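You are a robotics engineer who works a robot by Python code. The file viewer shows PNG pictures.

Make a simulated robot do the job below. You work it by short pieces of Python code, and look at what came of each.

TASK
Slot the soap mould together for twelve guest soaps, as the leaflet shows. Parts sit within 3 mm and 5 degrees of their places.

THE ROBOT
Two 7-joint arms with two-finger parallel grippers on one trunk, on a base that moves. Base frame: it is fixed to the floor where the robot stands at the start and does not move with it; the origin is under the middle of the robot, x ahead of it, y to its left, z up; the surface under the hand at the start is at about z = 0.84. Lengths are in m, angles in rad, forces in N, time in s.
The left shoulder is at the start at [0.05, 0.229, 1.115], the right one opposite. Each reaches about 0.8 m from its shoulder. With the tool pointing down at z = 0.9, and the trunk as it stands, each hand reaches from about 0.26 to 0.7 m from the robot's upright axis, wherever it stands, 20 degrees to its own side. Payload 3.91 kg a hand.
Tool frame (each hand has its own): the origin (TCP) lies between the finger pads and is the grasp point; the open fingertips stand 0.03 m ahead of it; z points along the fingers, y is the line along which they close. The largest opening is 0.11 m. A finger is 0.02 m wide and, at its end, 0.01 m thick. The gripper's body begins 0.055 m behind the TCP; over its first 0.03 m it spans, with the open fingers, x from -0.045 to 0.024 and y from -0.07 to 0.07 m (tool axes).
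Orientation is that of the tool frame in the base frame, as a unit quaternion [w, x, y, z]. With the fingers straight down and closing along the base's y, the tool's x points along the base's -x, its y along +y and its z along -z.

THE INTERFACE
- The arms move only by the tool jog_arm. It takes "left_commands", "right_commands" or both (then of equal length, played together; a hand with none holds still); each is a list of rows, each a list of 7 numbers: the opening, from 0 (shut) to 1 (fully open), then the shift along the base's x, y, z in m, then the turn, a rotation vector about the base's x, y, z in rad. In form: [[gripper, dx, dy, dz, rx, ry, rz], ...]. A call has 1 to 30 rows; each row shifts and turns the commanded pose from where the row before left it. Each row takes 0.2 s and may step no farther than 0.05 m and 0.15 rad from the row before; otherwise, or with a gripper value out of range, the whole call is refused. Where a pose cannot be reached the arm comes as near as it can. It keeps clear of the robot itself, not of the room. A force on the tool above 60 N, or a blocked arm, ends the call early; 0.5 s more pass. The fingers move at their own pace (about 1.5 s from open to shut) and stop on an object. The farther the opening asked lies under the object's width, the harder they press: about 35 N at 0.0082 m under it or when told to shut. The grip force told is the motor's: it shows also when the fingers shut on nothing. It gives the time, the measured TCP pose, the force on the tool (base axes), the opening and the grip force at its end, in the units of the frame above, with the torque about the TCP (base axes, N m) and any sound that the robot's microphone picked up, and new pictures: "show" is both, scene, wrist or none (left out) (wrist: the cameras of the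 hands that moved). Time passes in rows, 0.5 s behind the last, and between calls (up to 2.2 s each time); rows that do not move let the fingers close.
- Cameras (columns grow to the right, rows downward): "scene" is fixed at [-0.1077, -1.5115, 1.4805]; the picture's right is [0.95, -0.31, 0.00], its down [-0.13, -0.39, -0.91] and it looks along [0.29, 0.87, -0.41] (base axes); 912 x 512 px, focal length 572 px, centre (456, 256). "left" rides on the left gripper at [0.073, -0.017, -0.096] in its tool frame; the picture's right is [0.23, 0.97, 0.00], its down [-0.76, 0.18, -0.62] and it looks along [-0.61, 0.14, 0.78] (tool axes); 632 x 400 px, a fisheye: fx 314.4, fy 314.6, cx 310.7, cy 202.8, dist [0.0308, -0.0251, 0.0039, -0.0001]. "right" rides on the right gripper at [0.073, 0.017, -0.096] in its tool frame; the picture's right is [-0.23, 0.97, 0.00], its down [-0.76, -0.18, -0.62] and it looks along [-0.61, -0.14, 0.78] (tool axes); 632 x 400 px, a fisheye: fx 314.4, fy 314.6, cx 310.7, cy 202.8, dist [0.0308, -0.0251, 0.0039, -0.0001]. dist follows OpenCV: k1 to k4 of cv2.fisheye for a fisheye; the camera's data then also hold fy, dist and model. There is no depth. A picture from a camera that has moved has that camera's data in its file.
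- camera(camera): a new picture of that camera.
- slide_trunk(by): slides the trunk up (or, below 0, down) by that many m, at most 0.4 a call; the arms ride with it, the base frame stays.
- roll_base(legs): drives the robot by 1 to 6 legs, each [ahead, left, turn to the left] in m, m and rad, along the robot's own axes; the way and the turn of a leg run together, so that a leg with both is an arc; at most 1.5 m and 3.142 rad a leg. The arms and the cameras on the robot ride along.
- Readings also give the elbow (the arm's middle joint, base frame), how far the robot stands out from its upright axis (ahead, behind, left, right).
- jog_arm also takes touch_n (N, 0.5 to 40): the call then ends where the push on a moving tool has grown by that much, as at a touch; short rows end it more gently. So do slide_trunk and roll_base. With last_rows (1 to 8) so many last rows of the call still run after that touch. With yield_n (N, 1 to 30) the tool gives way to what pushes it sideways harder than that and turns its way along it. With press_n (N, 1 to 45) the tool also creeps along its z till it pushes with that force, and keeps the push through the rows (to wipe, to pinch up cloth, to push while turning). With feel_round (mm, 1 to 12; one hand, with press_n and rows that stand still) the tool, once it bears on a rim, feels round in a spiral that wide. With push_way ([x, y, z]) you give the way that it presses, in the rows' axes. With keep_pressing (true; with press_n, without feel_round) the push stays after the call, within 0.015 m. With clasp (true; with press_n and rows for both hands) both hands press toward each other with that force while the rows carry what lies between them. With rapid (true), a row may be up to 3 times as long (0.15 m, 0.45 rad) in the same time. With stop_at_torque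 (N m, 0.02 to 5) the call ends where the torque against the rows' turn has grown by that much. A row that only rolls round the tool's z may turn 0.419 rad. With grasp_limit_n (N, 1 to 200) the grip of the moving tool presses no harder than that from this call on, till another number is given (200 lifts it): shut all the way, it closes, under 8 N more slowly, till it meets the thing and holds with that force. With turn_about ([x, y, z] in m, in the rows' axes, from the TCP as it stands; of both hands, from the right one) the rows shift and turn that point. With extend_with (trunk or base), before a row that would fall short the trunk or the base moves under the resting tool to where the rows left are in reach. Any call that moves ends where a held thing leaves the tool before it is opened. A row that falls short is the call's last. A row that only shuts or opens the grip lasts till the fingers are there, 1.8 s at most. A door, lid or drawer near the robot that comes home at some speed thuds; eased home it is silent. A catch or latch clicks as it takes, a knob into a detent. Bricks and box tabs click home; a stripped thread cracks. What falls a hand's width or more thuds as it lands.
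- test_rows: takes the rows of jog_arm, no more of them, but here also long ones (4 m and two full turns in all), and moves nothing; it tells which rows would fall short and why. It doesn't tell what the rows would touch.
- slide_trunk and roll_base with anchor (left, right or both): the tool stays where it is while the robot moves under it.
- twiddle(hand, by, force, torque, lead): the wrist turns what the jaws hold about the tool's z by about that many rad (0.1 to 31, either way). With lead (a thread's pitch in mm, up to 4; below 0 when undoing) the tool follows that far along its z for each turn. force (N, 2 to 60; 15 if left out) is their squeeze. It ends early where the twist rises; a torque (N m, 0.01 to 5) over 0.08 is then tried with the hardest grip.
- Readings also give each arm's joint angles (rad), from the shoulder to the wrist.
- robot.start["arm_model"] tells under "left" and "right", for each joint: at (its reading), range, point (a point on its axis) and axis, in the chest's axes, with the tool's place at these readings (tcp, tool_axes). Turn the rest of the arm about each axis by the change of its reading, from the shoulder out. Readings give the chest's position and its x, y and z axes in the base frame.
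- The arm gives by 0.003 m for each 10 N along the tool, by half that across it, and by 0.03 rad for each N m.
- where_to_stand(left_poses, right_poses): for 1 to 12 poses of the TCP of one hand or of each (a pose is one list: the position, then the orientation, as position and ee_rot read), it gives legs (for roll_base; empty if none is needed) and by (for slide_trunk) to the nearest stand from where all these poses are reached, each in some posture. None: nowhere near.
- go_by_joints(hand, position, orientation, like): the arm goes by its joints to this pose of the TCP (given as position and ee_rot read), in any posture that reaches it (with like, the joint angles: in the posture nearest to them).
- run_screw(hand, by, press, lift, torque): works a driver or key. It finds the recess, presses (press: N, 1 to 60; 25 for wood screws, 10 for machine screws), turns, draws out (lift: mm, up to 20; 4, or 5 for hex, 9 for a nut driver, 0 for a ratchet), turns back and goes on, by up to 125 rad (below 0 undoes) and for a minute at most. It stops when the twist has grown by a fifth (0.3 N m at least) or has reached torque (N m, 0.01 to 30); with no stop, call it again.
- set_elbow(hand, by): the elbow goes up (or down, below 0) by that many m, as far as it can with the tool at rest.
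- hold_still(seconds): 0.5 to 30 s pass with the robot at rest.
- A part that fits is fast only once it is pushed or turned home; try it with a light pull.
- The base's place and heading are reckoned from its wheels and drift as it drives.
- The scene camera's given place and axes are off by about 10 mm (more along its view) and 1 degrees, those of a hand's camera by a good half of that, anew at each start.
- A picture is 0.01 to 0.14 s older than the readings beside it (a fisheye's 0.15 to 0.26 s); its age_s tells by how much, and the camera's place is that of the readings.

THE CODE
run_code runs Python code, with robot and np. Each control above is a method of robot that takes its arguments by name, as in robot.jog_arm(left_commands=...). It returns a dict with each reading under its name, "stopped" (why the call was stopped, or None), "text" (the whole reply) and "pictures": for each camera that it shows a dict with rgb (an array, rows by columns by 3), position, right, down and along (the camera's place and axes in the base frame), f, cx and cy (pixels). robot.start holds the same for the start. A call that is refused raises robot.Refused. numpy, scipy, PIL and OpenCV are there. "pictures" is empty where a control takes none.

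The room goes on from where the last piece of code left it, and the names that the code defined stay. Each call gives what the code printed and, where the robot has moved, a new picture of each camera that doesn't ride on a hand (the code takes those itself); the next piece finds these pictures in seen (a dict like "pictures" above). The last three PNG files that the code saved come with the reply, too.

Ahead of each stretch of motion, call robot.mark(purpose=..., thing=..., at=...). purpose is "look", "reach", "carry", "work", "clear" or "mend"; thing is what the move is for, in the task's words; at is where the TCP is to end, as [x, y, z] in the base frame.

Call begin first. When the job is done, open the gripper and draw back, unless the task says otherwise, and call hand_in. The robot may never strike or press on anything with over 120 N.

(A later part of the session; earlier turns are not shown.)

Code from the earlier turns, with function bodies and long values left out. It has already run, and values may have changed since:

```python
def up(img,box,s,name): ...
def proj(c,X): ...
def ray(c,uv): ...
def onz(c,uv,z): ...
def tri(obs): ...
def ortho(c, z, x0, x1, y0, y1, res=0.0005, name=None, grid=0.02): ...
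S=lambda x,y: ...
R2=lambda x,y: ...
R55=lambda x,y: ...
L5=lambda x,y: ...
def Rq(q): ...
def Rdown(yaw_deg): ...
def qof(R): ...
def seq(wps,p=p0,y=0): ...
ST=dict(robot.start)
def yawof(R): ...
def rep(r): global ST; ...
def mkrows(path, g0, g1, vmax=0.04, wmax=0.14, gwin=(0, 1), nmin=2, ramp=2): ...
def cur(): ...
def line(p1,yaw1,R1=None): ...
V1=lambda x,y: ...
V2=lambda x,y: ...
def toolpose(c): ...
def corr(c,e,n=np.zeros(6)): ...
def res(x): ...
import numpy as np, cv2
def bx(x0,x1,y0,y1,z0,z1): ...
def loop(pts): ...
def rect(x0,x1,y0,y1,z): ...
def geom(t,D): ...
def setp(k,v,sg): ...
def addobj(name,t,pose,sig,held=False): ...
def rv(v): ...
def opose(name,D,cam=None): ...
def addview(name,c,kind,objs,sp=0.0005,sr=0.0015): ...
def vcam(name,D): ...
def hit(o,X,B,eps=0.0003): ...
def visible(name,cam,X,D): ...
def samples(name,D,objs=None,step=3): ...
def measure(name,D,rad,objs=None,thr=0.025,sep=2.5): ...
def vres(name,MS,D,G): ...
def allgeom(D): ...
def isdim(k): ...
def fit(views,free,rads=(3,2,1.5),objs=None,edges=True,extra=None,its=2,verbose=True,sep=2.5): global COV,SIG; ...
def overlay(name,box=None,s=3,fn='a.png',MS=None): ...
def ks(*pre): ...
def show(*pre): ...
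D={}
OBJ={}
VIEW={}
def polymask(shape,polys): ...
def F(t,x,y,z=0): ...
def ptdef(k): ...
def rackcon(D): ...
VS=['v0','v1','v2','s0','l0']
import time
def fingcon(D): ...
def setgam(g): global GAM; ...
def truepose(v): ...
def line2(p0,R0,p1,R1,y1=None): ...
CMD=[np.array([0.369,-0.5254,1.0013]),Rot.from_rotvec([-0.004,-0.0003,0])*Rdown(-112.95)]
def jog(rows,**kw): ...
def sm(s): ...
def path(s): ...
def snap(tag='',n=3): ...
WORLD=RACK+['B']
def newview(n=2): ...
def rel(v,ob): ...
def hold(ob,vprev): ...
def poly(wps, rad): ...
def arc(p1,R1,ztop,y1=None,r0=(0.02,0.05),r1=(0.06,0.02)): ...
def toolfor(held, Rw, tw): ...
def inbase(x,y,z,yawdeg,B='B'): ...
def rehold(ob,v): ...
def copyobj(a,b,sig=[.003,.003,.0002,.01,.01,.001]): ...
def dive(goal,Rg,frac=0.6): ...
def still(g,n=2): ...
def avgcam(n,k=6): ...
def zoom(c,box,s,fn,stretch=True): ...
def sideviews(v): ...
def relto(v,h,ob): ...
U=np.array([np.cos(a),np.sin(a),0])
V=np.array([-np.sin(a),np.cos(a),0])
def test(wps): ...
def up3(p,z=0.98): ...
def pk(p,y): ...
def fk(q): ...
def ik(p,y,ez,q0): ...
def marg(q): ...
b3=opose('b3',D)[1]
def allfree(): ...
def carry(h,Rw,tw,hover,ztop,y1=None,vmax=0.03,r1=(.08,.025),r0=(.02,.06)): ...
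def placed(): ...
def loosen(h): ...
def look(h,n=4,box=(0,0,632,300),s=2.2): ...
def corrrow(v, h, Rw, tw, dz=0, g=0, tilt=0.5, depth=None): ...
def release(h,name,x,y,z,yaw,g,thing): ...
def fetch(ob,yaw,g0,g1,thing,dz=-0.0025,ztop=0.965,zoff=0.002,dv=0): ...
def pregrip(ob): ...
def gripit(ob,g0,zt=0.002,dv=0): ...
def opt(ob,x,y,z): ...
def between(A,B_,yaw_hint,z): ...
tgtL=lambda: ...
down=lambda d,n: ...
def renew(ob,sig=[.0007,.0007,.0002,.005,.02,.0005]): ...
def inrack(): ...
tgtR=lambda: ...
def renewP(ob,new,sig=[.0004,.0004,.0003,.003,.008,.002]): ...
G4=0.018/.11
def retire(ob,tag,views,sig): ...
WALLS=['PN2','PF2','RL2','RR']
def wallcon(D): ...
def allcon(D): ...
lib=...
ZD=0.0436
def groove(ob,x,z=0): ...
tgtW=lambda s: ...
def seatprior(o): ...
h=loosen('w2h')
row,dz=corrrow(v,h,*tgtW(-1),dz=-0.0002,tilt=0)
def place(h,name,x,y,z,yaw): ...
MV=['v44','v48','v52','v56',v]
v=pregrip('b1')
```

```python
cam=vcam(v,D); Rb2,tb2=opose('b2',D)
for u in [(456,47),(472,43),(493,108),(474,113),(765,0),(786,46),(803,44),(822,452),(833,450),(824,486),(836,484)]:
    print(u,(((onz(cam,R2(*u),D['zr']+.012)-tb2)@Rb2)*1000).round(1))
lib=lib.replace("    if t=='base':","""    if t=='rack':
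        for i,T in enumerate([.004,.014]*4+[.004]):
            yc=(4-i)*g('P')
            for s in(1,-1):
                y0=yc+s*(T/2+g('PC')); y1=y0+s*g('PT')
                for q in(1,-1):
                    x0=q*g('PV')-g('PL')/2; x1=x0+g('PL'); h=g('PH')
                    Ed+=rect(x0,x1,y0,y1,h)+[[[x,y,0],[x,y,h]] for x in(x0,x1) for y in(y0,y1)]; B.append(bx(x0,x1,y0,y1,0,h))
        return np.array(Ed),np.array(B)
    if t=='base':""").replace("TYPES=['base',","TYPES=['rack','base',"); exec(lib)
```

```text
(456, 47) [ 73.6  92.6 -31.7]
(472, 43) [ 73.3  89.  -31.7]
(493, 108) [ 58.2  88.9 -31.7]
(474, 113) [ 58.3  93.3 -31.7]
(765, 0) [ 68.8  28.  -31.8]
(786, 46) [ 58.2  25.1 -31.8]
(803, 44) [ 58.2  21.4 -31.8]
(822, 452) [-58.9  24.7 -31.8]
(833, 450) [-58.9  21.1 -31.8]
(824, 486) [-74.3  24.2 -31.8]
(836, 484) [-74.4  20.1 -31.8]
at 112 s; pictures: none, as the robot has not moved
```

```python
for k,val in dict(P=.034,PC=.0018,PT=.004,PV=.066,PL=.015,PH=.012).items(): setp('rack.'+k,val,.001)
addobj('k','rack',[tb2[0],tb2[1],D['zr'],D['b2.yaw'],0,0],[.002,.002,.0003,.005,.0003,.0003]); WORLD.append('k')
v=newview(4); fit([v],ks(v),rads=(4,2,1.5),objs=['b1','b2','b3'],verbose=False)
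RV=['v2','v5','v7','v17','v19','v27','v36','v47','v55','v44']
for x in RV: VIEW[x]['objs'].append('k')
MS=fit(['v47','v55',v,'v36','v27'],ks('rack','k'),rads=(3,2,1.5),objs=['k']); show('rack','k')
for x in ('v10','l10','s10','v22'): 
    if x in VS: VS.remove(x)
print(VS)
t0=time.time(); MS=fit(VS,allfree(),rads=(2,1.2),extra=allcon); print(time.time()-t0)
show('E','G','rack','blue','white','k')
for o in('b1','b2','b3'): relto(v,o,'k')
for o in WALLS+['WN','WF']: relto(v,o,'B')
overlay(v,(100,0,632,280),s=2.7,MS=MS)
t,R=rel(v,'b1'); print((t*1000).round(2),R.as_euler('ZYX',degrees=True).round(2))
```

```text
{'v47': (169, 0.28), 'v55': (255, 0.26), 'v62': (335, 0.27), 'v36': (181, 0.22), 'v27': (157, 0.21)}
rack P=33.93(0.00) PC=1.48(0.02) PT=4.44(0.02) PV=65.76(0.03) PL=15.41(0.05) PH=12.55(0.29)
k x=399.03(0.01) y=-552.35(0.02) z=844.62(0.29) yaw=66.37(0.01) rx=-0.03(0.01) ry=0.01(0.01)
['v0', 'v2', 's0', 'l0', 'v5', 'v7', 'v15', 'v16', 'v17', 'v19', 'v20', 'v24', 'v27', 'v28', 'v30', 'v36', 'v37', 'v39', 'v44', 'v47', 'v48', 'v42', 'v52', 'v55', 'v56', 'v60', 'v62']
{'v0': (946, 0.2), 'v2': (1439, 0.12), 's0': (322, 0.21), 'l0': (476, 0.17), 'v5': (1331, 0.12), 'v7': (1728, 0.13), 'v15': (497, 0.13), 'v16': (547, 0.2), 'v17': (1230, 0.11), 'v19': (1434, 0.13), 'v20': (523, 0.17), 'v24': (460, 0.15), 'v27': (996, 0.15), 'v28': (498, 0.17), 'v30': (430, 0.18), 'v36': (939, 0.13), 'v37': (1043, 0.14), 'v39': (983, 0.13), 'v44': (825, 0.14), 'v47': (769, 0.12), 'v48': (634, 0.14), 'v42': (887, 0.15), 'v52': (723, 0.16), 'v55': (1095, 0.14), 'v56': (853, 0.15), 'v60': (1005, 0.15), 'v62': (809, 0.17)}
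17.606776475906372
E E0=5.11(0.13) E1=-5.58(0.11) E2=-8.35(0.16) E3=0.83(0.86) E4=-2.83(0.95) E5=-5.80(0.78) Ef=1.06(0.40) Ecx=-233.01(231.86) Ecy=756.25(213.03)
G pitchA=44.36(0.04) pitchB=55.70(0.06) GW=4.92(0.02) GD=5.05(0.02)
rack P=33.95(0.03) PC=1.49(0.01) PT=4.43(0.02) PV=65.80(0.06) PL=15.42(0.04) PH=12.51(0.33)
blue L=172.22(0.15) T=3.90(0.01) H=43.81(0.06) NW=5.14(0.05) ND=21.42(0.08)
white L=181.86(0.20) T=3.95(0.01) H=43.65(0.08) NW=4.91(0.04) ND=21.91(0.08)
k x=399.05(0.20) y=-552.45(0.22) z=844.61(0.29) yaw=66.38(0.04) rx=-0.01(0.02) ry=-0.00(0.01)
b1 in k [-0.1  67.88 43.71] [-0.01  0.01 -0.17]
b2 in k [-3.000e-02  3.000e-02  4.378e+01] [-0.   -0.01  0.02]
b3 in k [ 2.0000e-02 -1.3594e+02  4.3560e+01] [-0.05 -0.01  0.16]
PN2 in B [ 0.48 88.86 43.55] [ 1.7977e+02 -3.0000e-02 -2.0000e-02]
PF2 in B [  0.53 -89.03  43.39] [-0.25  0.02  0.25]
RL2 in B [93.67 -0.84 44.09] [ 9.008e+01 -3.000e-02 -2.600e-01]
RR in B [-93.12   0.43  43.65] [-8.999e+01  2.000e-02 -4.100e-01]
WN in B [-0.   27.95 43.91] [-0.45 -0.02  0.04]
WF in B [  0.27 -27.79  43.76] [-0.42  0.    0.  ]
[-0.47  0.76 -1.05] [ 0.21  0.21 -0.03]
at 112 s; pictures: a.png
```

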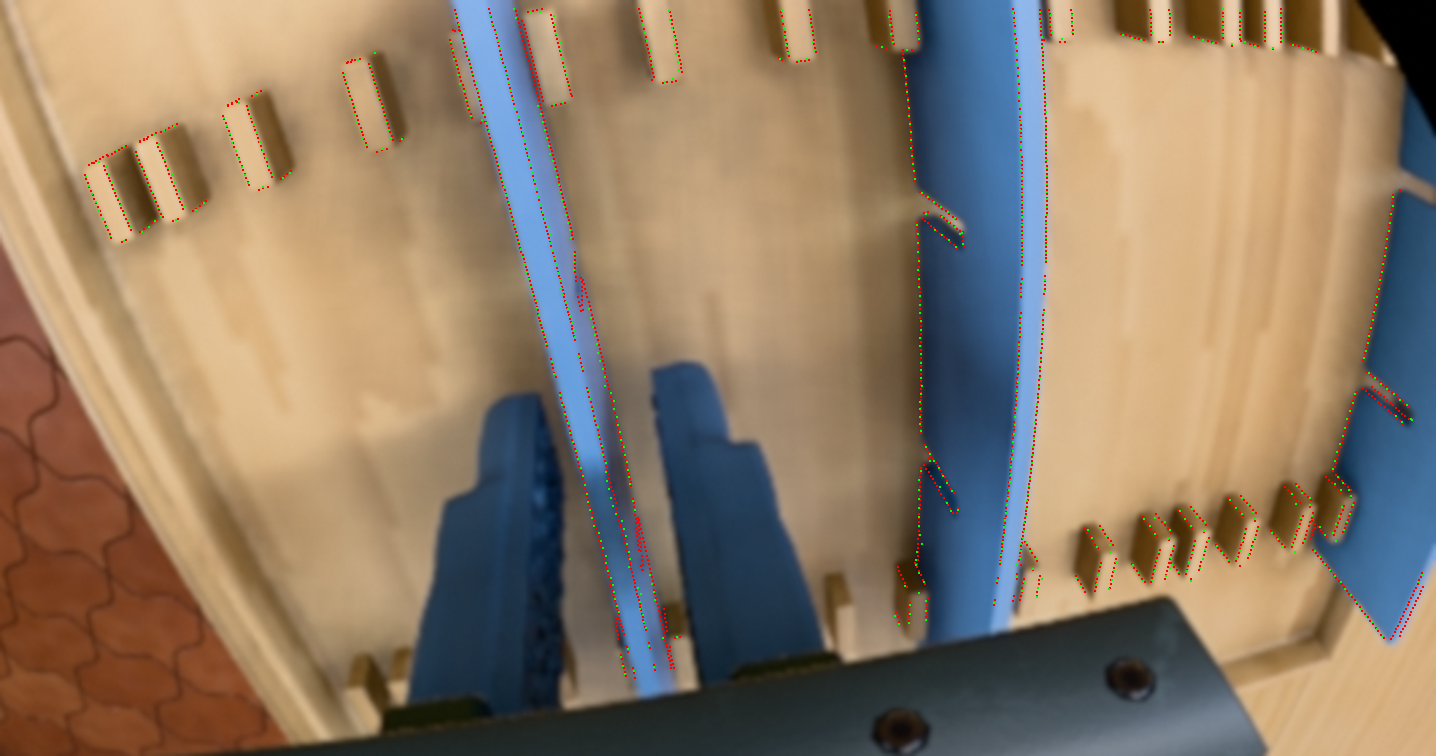

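```python
for x,o in [('v7','p1b'),('v19','p2'),('v27','r2'),('v36','r1'),('v47','w1'),('v55','w2')]:
    print(o,(rel(x,o)[0]*1000).round(2),[round(D[o+'h.'+k]*1000,2) for k in 'xyz'])
v=gripit('b1',G4,zt=0.001)
print((rel(v,'b1')[0]*1000).round(2))
overlay(v,(285,70,345,150),s=12,fn='b.png'); zoom(VIEW[v]['c'],(285,70,345,150),12,'c.png');
```

```text
p1b [-0.56 -0.13  3.1 ] [np.float64(-0.5), np.float64(0.21), np.float64(2.64)]
p2 [-0.13  0.54  3.22] [np.float64(-0.03), np.float64(0.14), np.float64(2.51)]
r2 [-0.65  0.42  3.01] [np.float64(-0.25), np.float64(0.14), np.float64(2.78)]
r1 [-0.65  0.32  4.13] [np.float64(0.05), np.float64(0.09), np.float64(3.95)]
w1 [1.07 0.27 0.97] [np.float64(1.49), np.float64(-0.13), np.float64(1.38)]
w2 [-0.78  0.5   1.45] [np.float64(-0.49), np.float64(0.05), np.float64(1.55)]
{'v63': (802, 0.17)}
before grip [-0.47  0.76 -1.05] [ 0.2   0.22 -0.04]
corr [-0.63 -0.15 -1.74] 0.0
t 112.4 p [0.3373, -0.5247, 0.8875] yaw -113.83 tilt [-0.005   0.0039] F [-0.6, 0.0, -1.1] T [-0.02, 0.0, -0.05] gap 0.0031 grip 35.0 stop None
    right joints allow a turn about the tool's z of: [4.014, -1.92]
   read-cmd mm [1.2 0.7 3.5] mrad [ 3.9  5.  -3.6]
{'v64': (753, 0.14)}
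v64 n0=-0.23(0.02) n1=0.06(0.04) n2=0.12(0.04) n3=-1.46(0.51) n4=-1.28(0.50) n5=-0.93(0.20)
b1h x=-0.55(0.27) y=-0.04(0.06) z=2.29(0.20) yaw=0.13(0.06) rx=0.22(0.07) ry=0.15(0.06)
[-0.65  0.19  2.32]
at 112 s; pictures: scene, a.png, b.png, c.png
```

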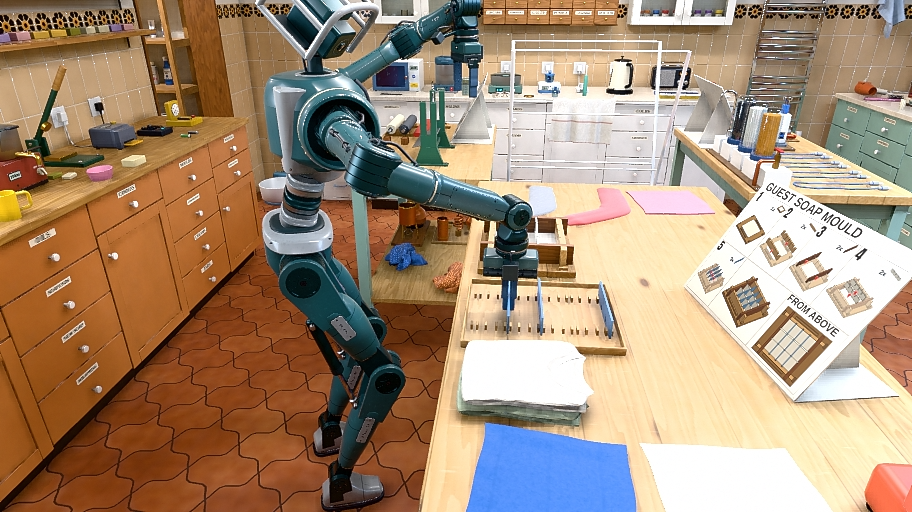

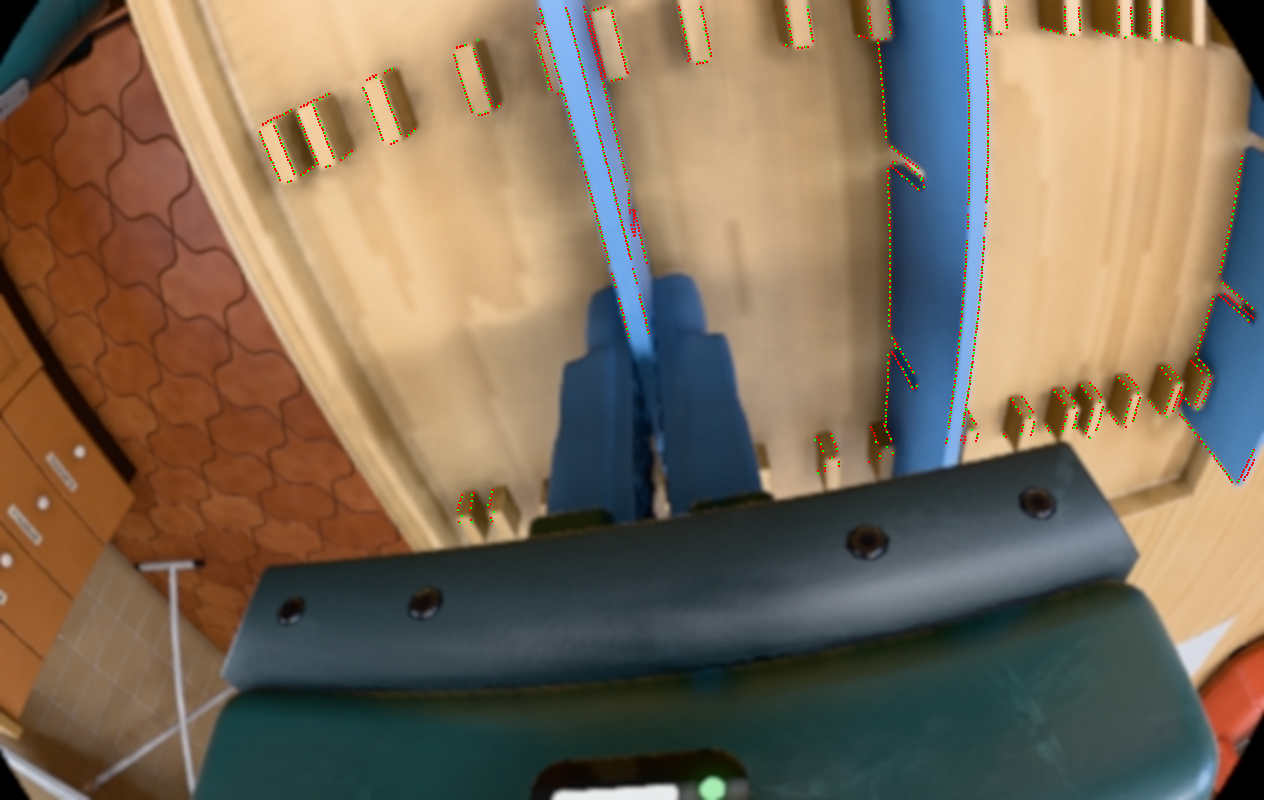

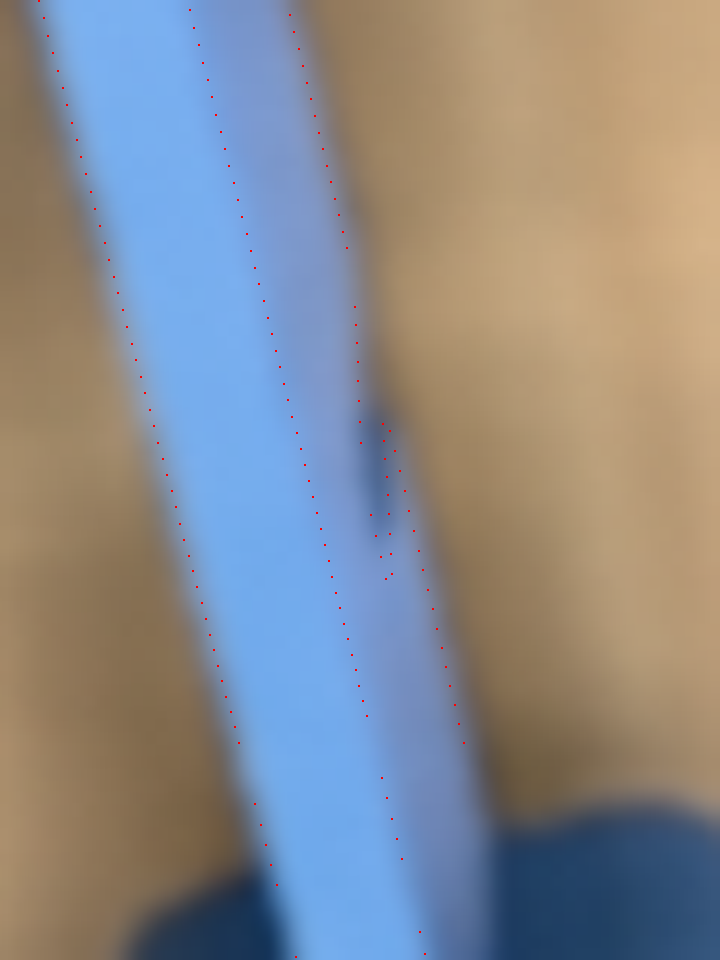

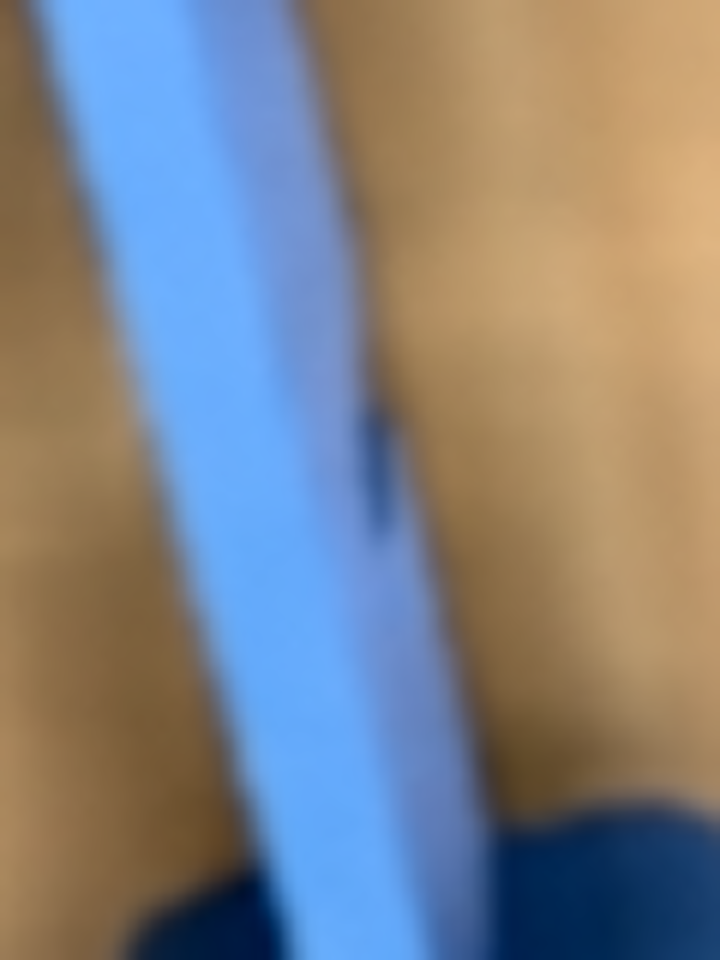

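```python
def tgtB(k):
    p=k*D['pitchA']; R,t=between(groove('PN2',-p),groove('PF2',p),-90,ZD)
    w=(opt('WN',p,0,0)+opt('WF',p,0,0))/2; d=w-t; d[2]=0; print('white slots off u,v',round(d@U*1000,2),round(d@V*1000,2))
    return R,t+U*(d@U)*.6+V*(d@V)*.4
def bluex(ob,v): setp(ob+'h.x',rel(v,ob)[0][0]+.00033,.0001)
bluex('b1',v)
rows,gp=carry('b1h',*tgtB(0),0.0485,0.978,r1=(.08,.015))
robot.mark(purpose='carry',thing='first blue divider of the soap mould',at=gp)
r=jog(rows); print(ST['right_joint angles'])
```

```text
target in B [ 0.5  -0.09 43.6 ] -89.97 span 169.01
white slots off u,v -0.16 -0.37
21 every row is in reach [ 0.5066 -0.245   0.9059] -203.7733920436217
t 116.7 p [0.5072, -0.2448, 0.9557] yaw -203.43 tilt [ 0.0035 -0.0028] F [1.1, -0.2, -1.1] T [0.01, -0.02, -0.01] gap 0.003 grip 34.9 stop None
    left_mean force: [0.19, -0.27, -0.24]
    right_mean force: [0.41, 0.02, 0.48]
    right joints allow a turn about the tool's z of: [1.92, -4.189]
   read-cmd mm [0.6 0.2 1.3] mrad [ 1.8 -2.6  6. ]
[1.082, 0.721, -1.011, 1.567, -1.944, 1.78, 1.112]
at 117 s; pictures: scene
```

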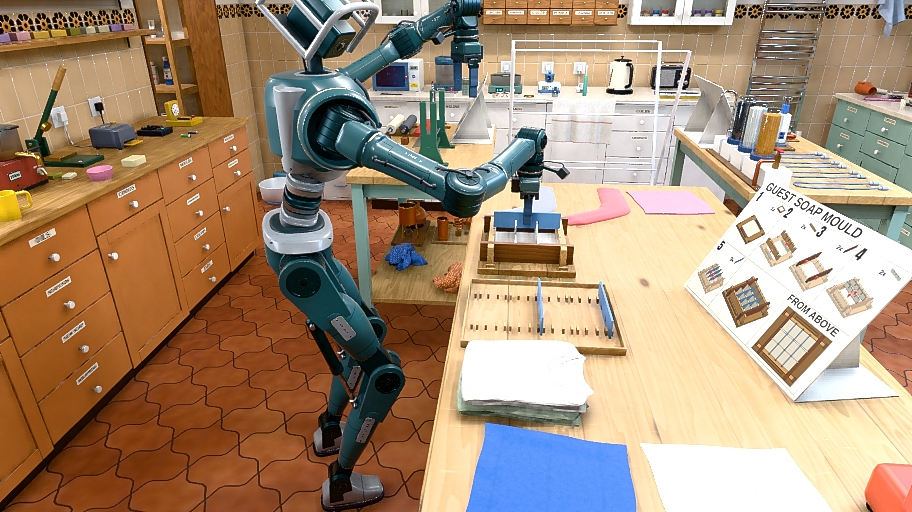

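```python
assert ST['right_finger_gap']>0.002
h=loosen('b1h'); v=look(h); MV.append(v)
MS=fit(MV,ks(*MV,h,'WN','WF',*WALLS),rads=(2,1.2),extra=wallcon)
for o in WALLS+['WN','WF',h]: relto(v,o,'B')
overlay(v,(80,0,560,300),s=3,MS=MS); corrrow(v,h,*tgtB(0),tilt=.3);
```

```text
{'v65': (1028, 0.22)}
v65 n0=1.47(0.05) n1=0.50(0.06) n2=-0.48(0.05) n3=-5.05(0.63) n4=4.23(0.61) n5=2.40(0.25)
b1h2 x=-0.31(0.19) y=0.05(0.06) z=2.28(0.20) yaw=0.18(0.06) rx=-0.06(0.07) ry=0.15(0.09)
b1h2 in B [ 1.290e+00 -4.000e-02  9.131e+01] [-89.5    0.19  -0.57]
{'v44': (825, 0.15), 'v48': (632, 0.16), 'v52': (721, 0.16), 'v56': (849, 0.15), 'v60': (1005, 0.16), 'v65': (1028, 0.18)}
PN2 in B [ 0.59 89.   43.6 ] [ 1.7973e+02 -7.0000e-02 -1.1000e-01]
PF2 in B [  0.51 -88.97  43.41] [-0.29  0.    0.35]
RL2 in B [93.72 -0.7  44.19] [89.98 -0.   -0.2 ]
RR in B [-93.3    0.62  43.9 ] [-8.994e+01  6.000e-02 -3.100e-01]
WN in B [ 0.05 28.01 43.77] [-0.51 -0.02  0.09]
WF in B [  0.12 -27.77  43.57] [-0.53  0.03  0.09]
b1h2 in B [ 1.29 -0.15 91.53] [-89.55   0.19  -0.61]
target in B [5.50e-01 1.00e-02 4.36e+01] -90.01 span 169.09
white slots off u,v -0.11 -0.46
corr mm [ -0.35  -0.49 -47.93] u,v -0.12 -0.59 mrad [ 2.5 -2.1 -8.1]
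at 117 s; pictures: a.png
```

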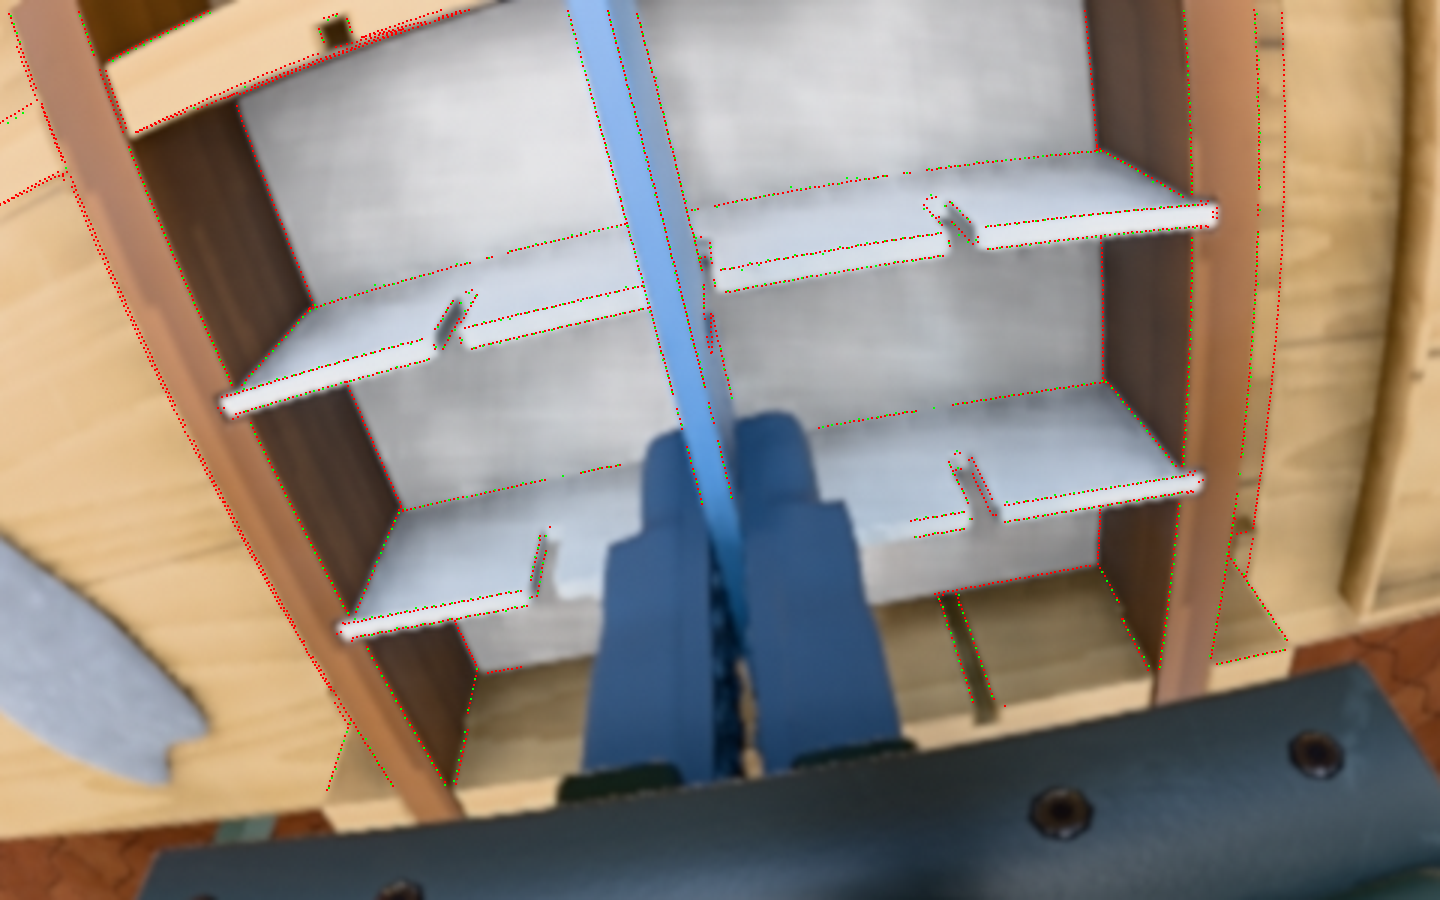

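```python
row,dz=corrrow(v,h,*tgtB(0),dz=-0.0018,tilt=.6)
row[1:3]=np.array(row[1:3])*0.8; row[6]*=.8
r=jog([row]+down(.0010,1)+still(0,3),touch_n=3)
v=look(h,box=(80,0,560,300),s=3); VS.remove(v); corrrow(v,h,*tgtB(0),tilt=0);
```

```text
target in B [5.50e-01 1.00e-02 4.36e+01] -90.01 span 169.09
white slots off u,v -0.11 -0.46
corr mm [ -0.44  -0.59 -47.93] u,v -0.16 -0.72 mrad [ 5.  -4.3 -8.1]
t 117.9 p [0.5079, -0.2446, 0.9537] yaw -203.90 tilt [ 0.0007 -0.0063] F [-0.1, 0.5, -0.3] T [0.03, 0.02, -0.01] gap 0.003 grip 35.1 stop None
    left_mean force: [-0.06, -0.03, 0.31]
    right_mean force: [0.16, 0.14, -0.33]
    right joints allow a turn about the tool's z of: [1.92, -4.189]
   read-cmd mm [1.1 0.2 2.7] mrad [-2.8 -0.8 -2.3]
{'v66': (1044, 0.17)}
v66 n0=0.30(0.04) n1=1.10(0.05) n2=-1.63(0.04) n3=-4.16(0.52) n4=4.70(0.58) n5=1.08(0.22)
b1h2 x=-0.29(0.19) y=0.06(0.06) z=2.27(0.20) yaw=0.15(0.06) rx=-0.05(0.07) ry=0.15(0.09)
b1h2 in B [ 0.91 -0.16 89.05] [-90.01   0.16  -0.57]
target in B [5.50e-01 1.00e-02 4.36e+01] -90.01 span 169.09
white slots off u,v -0.11 -0.46
corr mm [ -0.14  -0.06 -45.45] u,v -0.11 -0.11 mrad [ 0. -0. -0.]
at 118 s; pictures: scene, a.png
```

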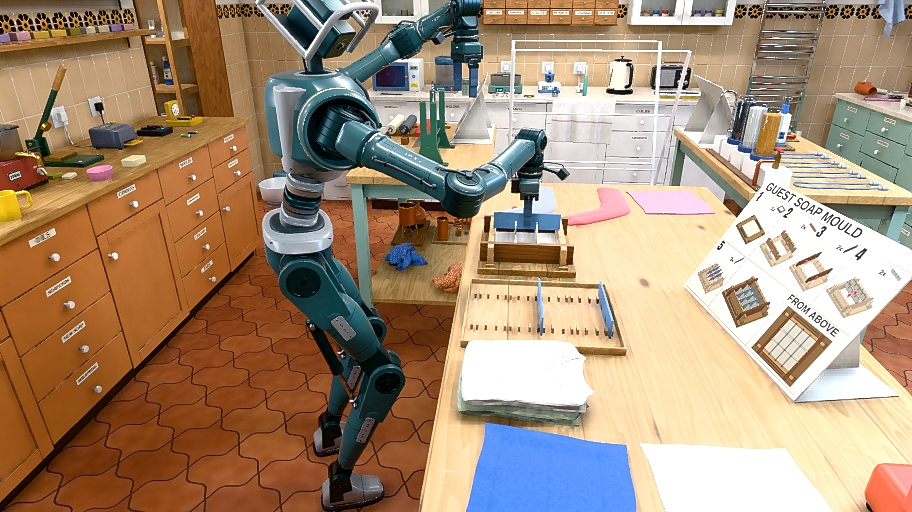

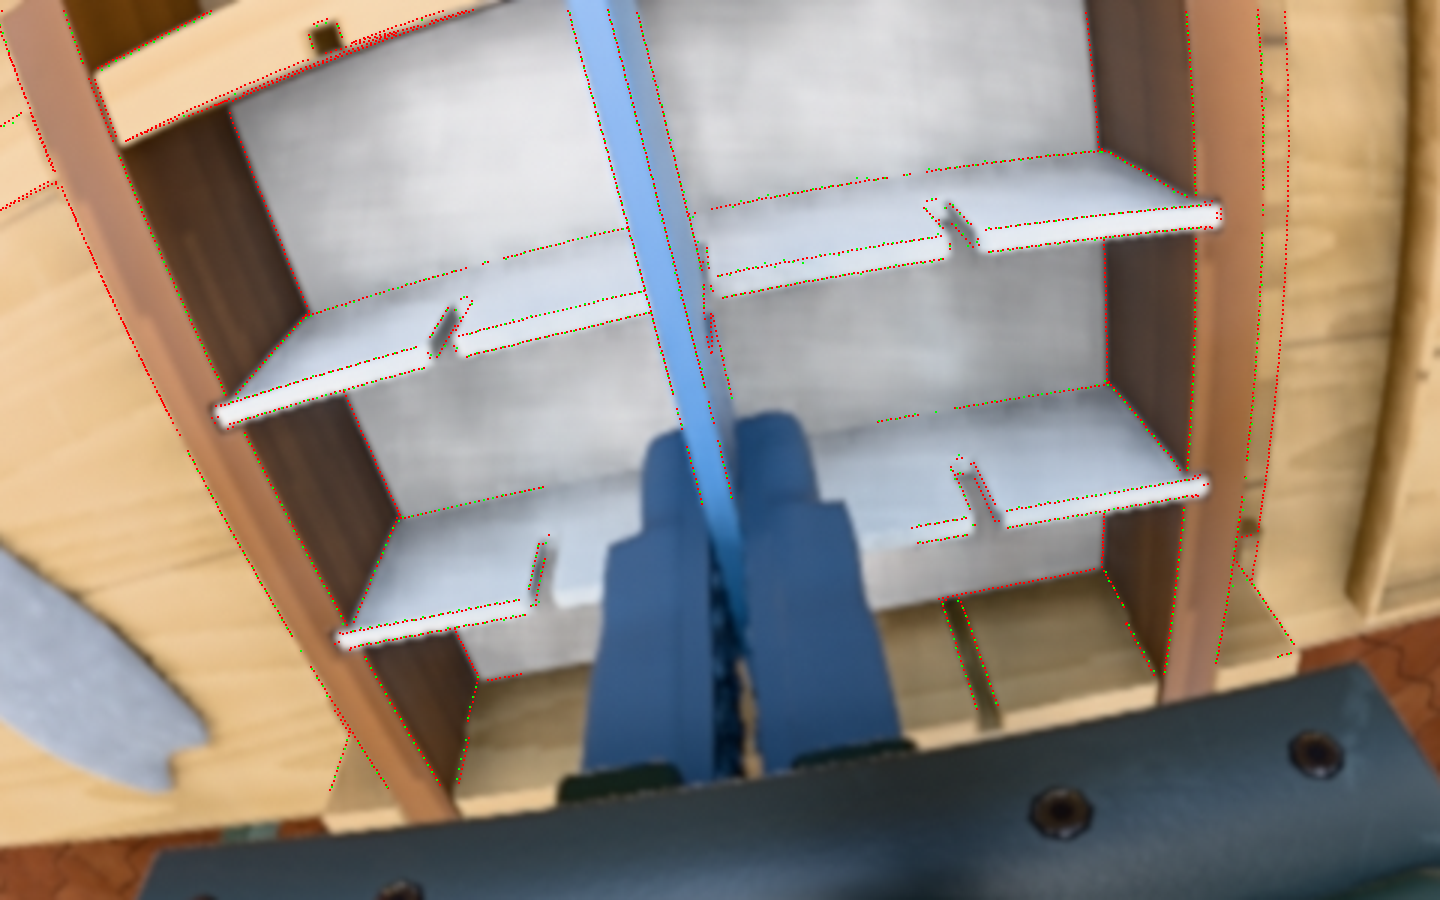

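```python
v=look(h,box=(80,0,560,300),s=3); VS.remove(v); row,dz=corrrow(v,h,*tgtB(0),tilt=0)
assert np.hypot(row[1],row[2])<0.0004
d=-V*0.0003/4
r=jog(down(.005,4)+[[0,d[0],d[1],-.0042,0,0,0]]*4+still(0),touch_n=3.5)
v=look(h,box=(80,0,560,300),s=3); VS.remove(v); corrrow(v,h,*tgtB(0),tilt=0,depth=.022);
```

```text
{'v67': (1047, 0.17)}
v67 n0=0.31(0.04) n1=1.09(0.05) n2=-1.61(0.04) n3=-3.99(0.52) n4=4.80(0.58) n5=1.05(0.22)
b1h2 x=-0.30(0.19) y=0.06(0.06) z=2.27(0.20) yaw=0.15(0.06) rx=-0.05(0.07) ry=0.15(0.09)
b1h2 in B [ 0.91 -0.17 89.06] [-90.02   0.17  -0.56]
target in B [5.50e-01 1.00e-02 4.36e+01] -90.01 span 169.09
white slots off u,v -0.11 -0.46
corr mm [ -0.15  -0.06 -45.47] u,v -0.11 -0.11 mrad [ 0. -0.  0.]
t 120.1 p [0.5081, -0.2445, 0.9303] yaw -203.90 tilt [ 0.0011 -0.0043] F [0.2, 0.3, -0.4] T [0.0, -0.02, 0.0] gap 0.003 grip 34.8 stop None
    left_mean force: [0.29, -0.49, 0.34]
    right_mean force: [0.2, 0.27, -0.09]
    right joints allow a turn about the tool's z of: [2.094, -4.189]
   read-cmd mm [1.3 0.4 0.8] mrad [ 3.7 -4.9 -1.1]
{'v68': (1087, 0.19)}
v68 n0=-0.21(0.03) n1=0.86(0.04) n2=-0.99(0.04) n3=-3.00(0.48) n4=3.35(0.52) n5=-0.31(0.24)
b1h2 x=-0.32(0.20) y=0.03(0.06) z=2.31(0.20) yaw=0.14(0.07) rx=-0.03(0.08) ry=0.15(0.09)
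b1h2 in B [3.800e-01 6.000e-02 6.711e+01] [-9.015e+01  4.000e-02 -4.900e-01]
target in B [5.50e-01 1.00e-02 4.36e+01] -90.01 span 169.09
white slots off u,v -0.11 -0.46
corr mm [  0.08   0.16 -23.51] u,v 0.0 0.18 mrad [ 0.  -0.   2.3]
at 120 s; pictures: scene, a.png
```

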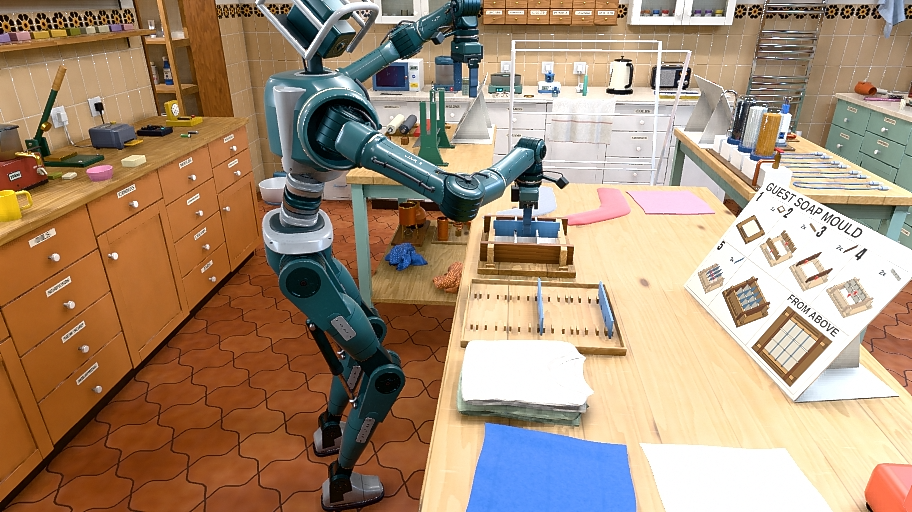

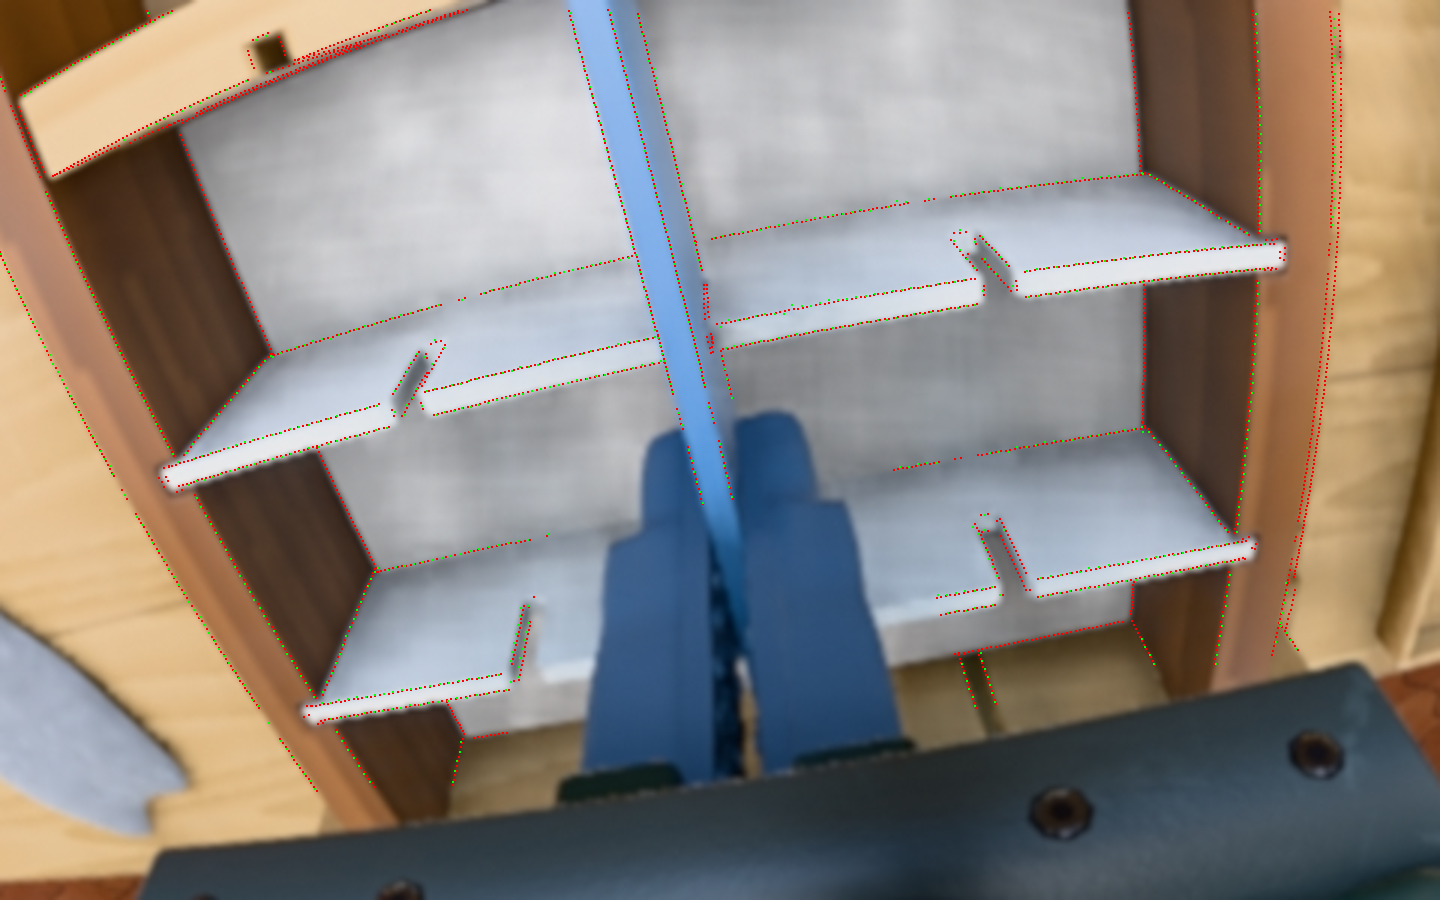

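```python
r=jog(down(.004,3)+down(.016,4)+down(.006,4)+still(0),touch_n=4)
v=look(h,box=(80,0,560,300),s=3); VS.remove(v)
```

```text
t 123.0 p [0.5064, -0.2433, 0.9081] yaw -203.90 tilt [ 0.0007 -0.0063] F [-0.2, 0.1, 0.1] T [-0.01, -0.07, -0.01] gap 0.003 grip 34.8 stop stopped in row 12 (right hand): the force on the tool changed by as much as was asked; the commanded pose now lies on the row's line, as far along as the tool got
    right joints allow a turn about the tool's z of: [2.094, -4.189]
    stopped in row 12 (right hand): the force on the tool changed by as much as was asked; the commanded pose now lies on the row's line, as far along as the tool got
   read-cmd mm [-0.2  1.7  4.7] mrad [ 1.7 -2.   1. ]
{'v69': (1156, 0.23)}
v69 n0=2.23(0.02) n1=0.86(0.03) n2=-1.14(0.03) n3=-3.32(0.51) n4=2.41(0.46) n5=-1.75(0.26)
b1h2 x=-0.31(0.20) y=0.06(0.06) z=2.28(0.20) yaw=0.08(0.07) rx=0.06(0.11) ry=0.15(0.09)
b1h2 in B [ 0.88  0.16 43.75] [-9.021e+01 -1.000e-02 -3.600e-01]
at 123 s; pictures: scene, a.png
```

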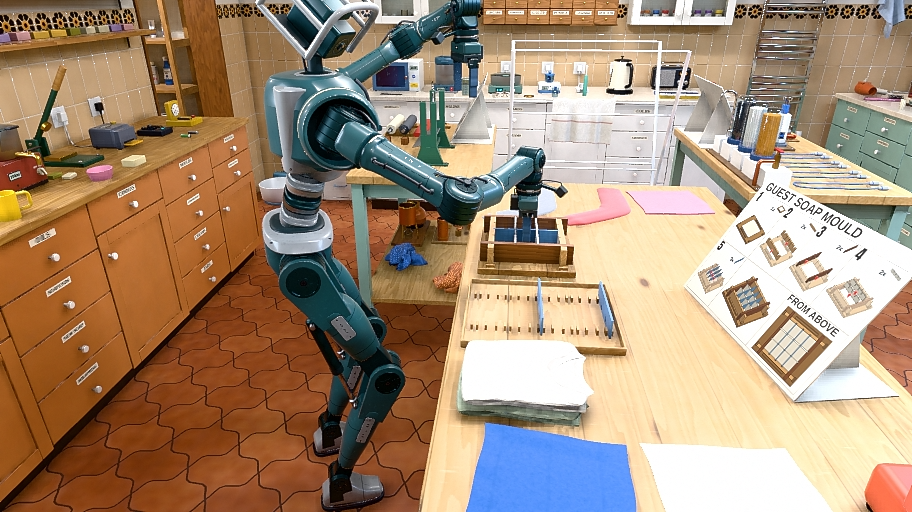

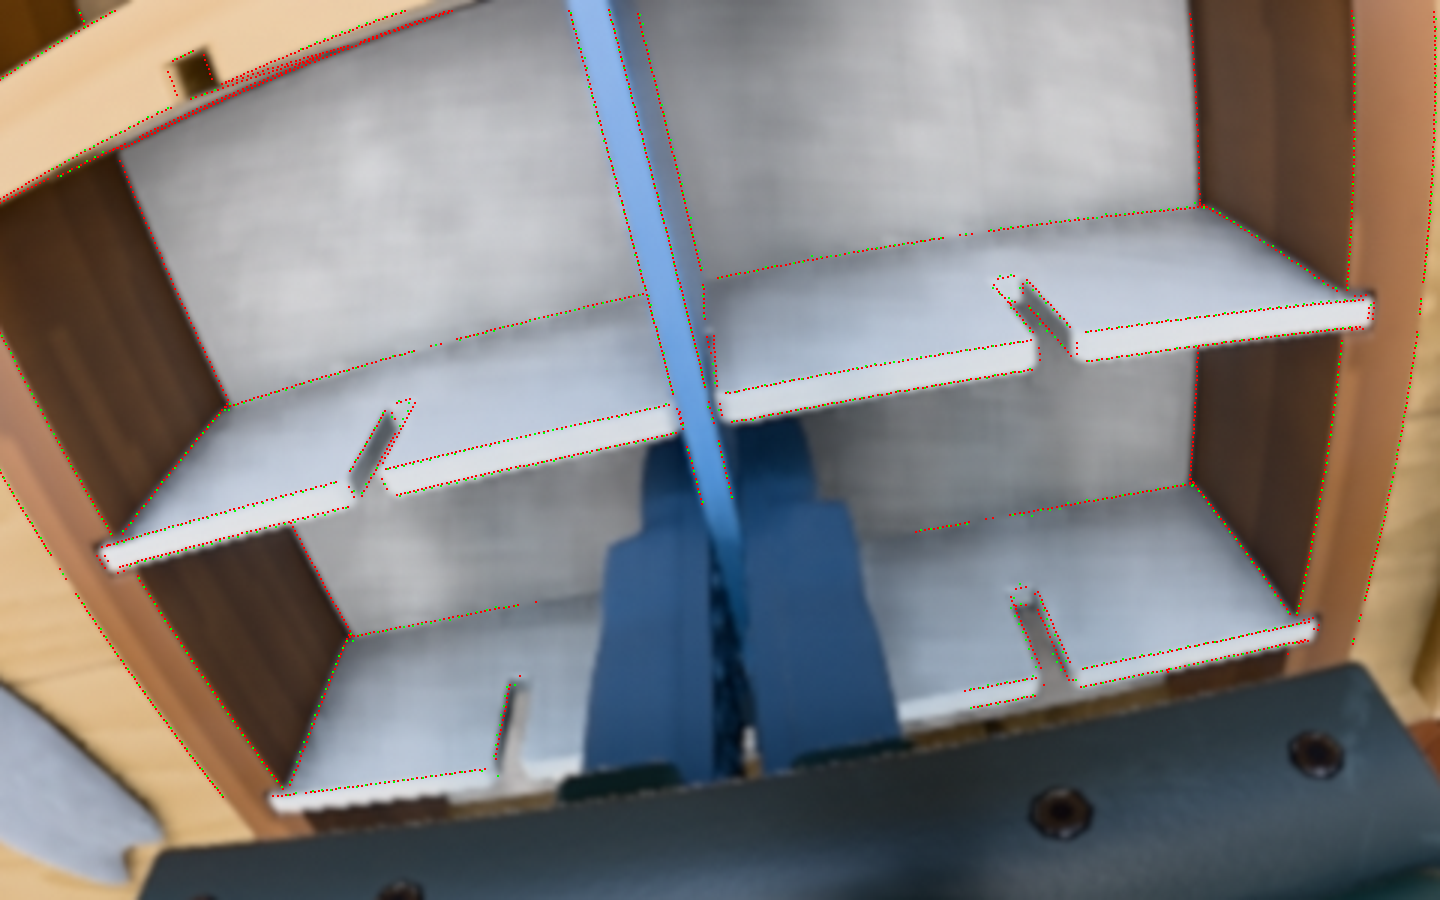

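```python
v=release(h,'BM',0.0007,.0001,ZD,-90.2,G4,'first blue divider of the soap mould')
for o in ['WN','WF']+WALLS: retire(o,'a',[v],[.0003,.0003,.0002,.002,.004,.001] if o[0]=='W' else [.00015,.00015,.0002,.001,.002,.0007])
MV=[v]; MS=fit(MV,ks(*MV,'BM','WN','WF',*WALLS),rads=(2,1.2))
for o in WALLS+['WN','WF','BM']: relto(v,o,'B')
CMD[:]=truepose(v)
r=fetch('b2',-113.8,G4,G4,'second blue divider of the soap mould',zoff=-0.001,ztop=0.968)
v=pregrip('b2'); print(ST['right_joint angles'])
b2=opose('b2',D)[1]
test([(up3(b2),-113.8)]+pk(inbase(.044,0,.041,0)[1],-203.7)+pk(b3-[0,0,.002],-113.8)+pk(inbase(-.044,0,.041,0)[1],-203.7))
```

```text
t 123.6 p [0.5063, -0.2433, 0.908] yaw -203.90 tilt [ 0.0007 -0.0063] F [0.4, -0.1, -0.3] T [-0.04, 0.0, 0.01] gap 0.018 grip 0.0 stop None
    left_mean force: [0.47, -0.06, -0.03]
    right_mean force: [0.01, 0.19, 0.37]
    right joints allow a turn about the tool's z of: [2.094, -4.189]
   read-cmd mm [-0.1  0.  -0.1] mrad [0. 0. 0.]
{'v70': (997, 0.25)}
BM in B [ 0.18  0.15 43.76] [-9.009e+01  1.000e-02 -1.000e-02]
{'v70': (1200, 0.14)}
PN2 in B [ 0.59 89.   43.6 ] [ 1.7973e+02 -7.0000e-02 -1.1000e-01]
PF2 in B [  0.58 -89.01  43.41] [-0.26  0.01  0.36]
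RL2 in B [93.71 -0.62 44.08] [ 8.994e+01 -2.000e-02 -1.400e-01]
RR in B [-93.45   0.52  44.  ] [-9.001e+01  3.000e-02 -2.800e-01]
WN in B [ 0.21 28.04 43.77] [-0.35 -0.05  0.14]
WF in B [  0.09 -27.63  43.64] [-0.32 -0.   -0.01]
BM in B [4.400e-01 1.000e-02 4.377e+01] [-9.022e+01  1.000e-02 -2.500e-01]
19 every row is in reach
t 127.8 p [0.3992, -0.553, 0.8854] yaw -113.41 tilt [-0.0006 -0.0028] F [-1.0, -0.8, 0.3] T [0.01, 0.05, -0.01] gap 0.018 grip 0.1 stop None
    right joints allow a turn about the tool's z of: [4.189, -1.745]
   read-cmd mm [ 0.2 -0.5 -0.5] mrad [-2.8  0.6  3.7]
{'v71': (774, 0.19)}
before grip [1.3  1.   2.93] [-0.26 -0.13  0.04]
[0.782, 1.386, -1.021, 1.407, -1.667, 1.323, -1.168]
right hand would fall short: row 6 (row 6: the arm is stretched; short by 0.024 m and 0.0 rad; another posture of the arm reaches the last pose; with extend_with the robot looks for a place from which the rows are in reach)
at 128 s; pictures: scene, b.png, a.png
```

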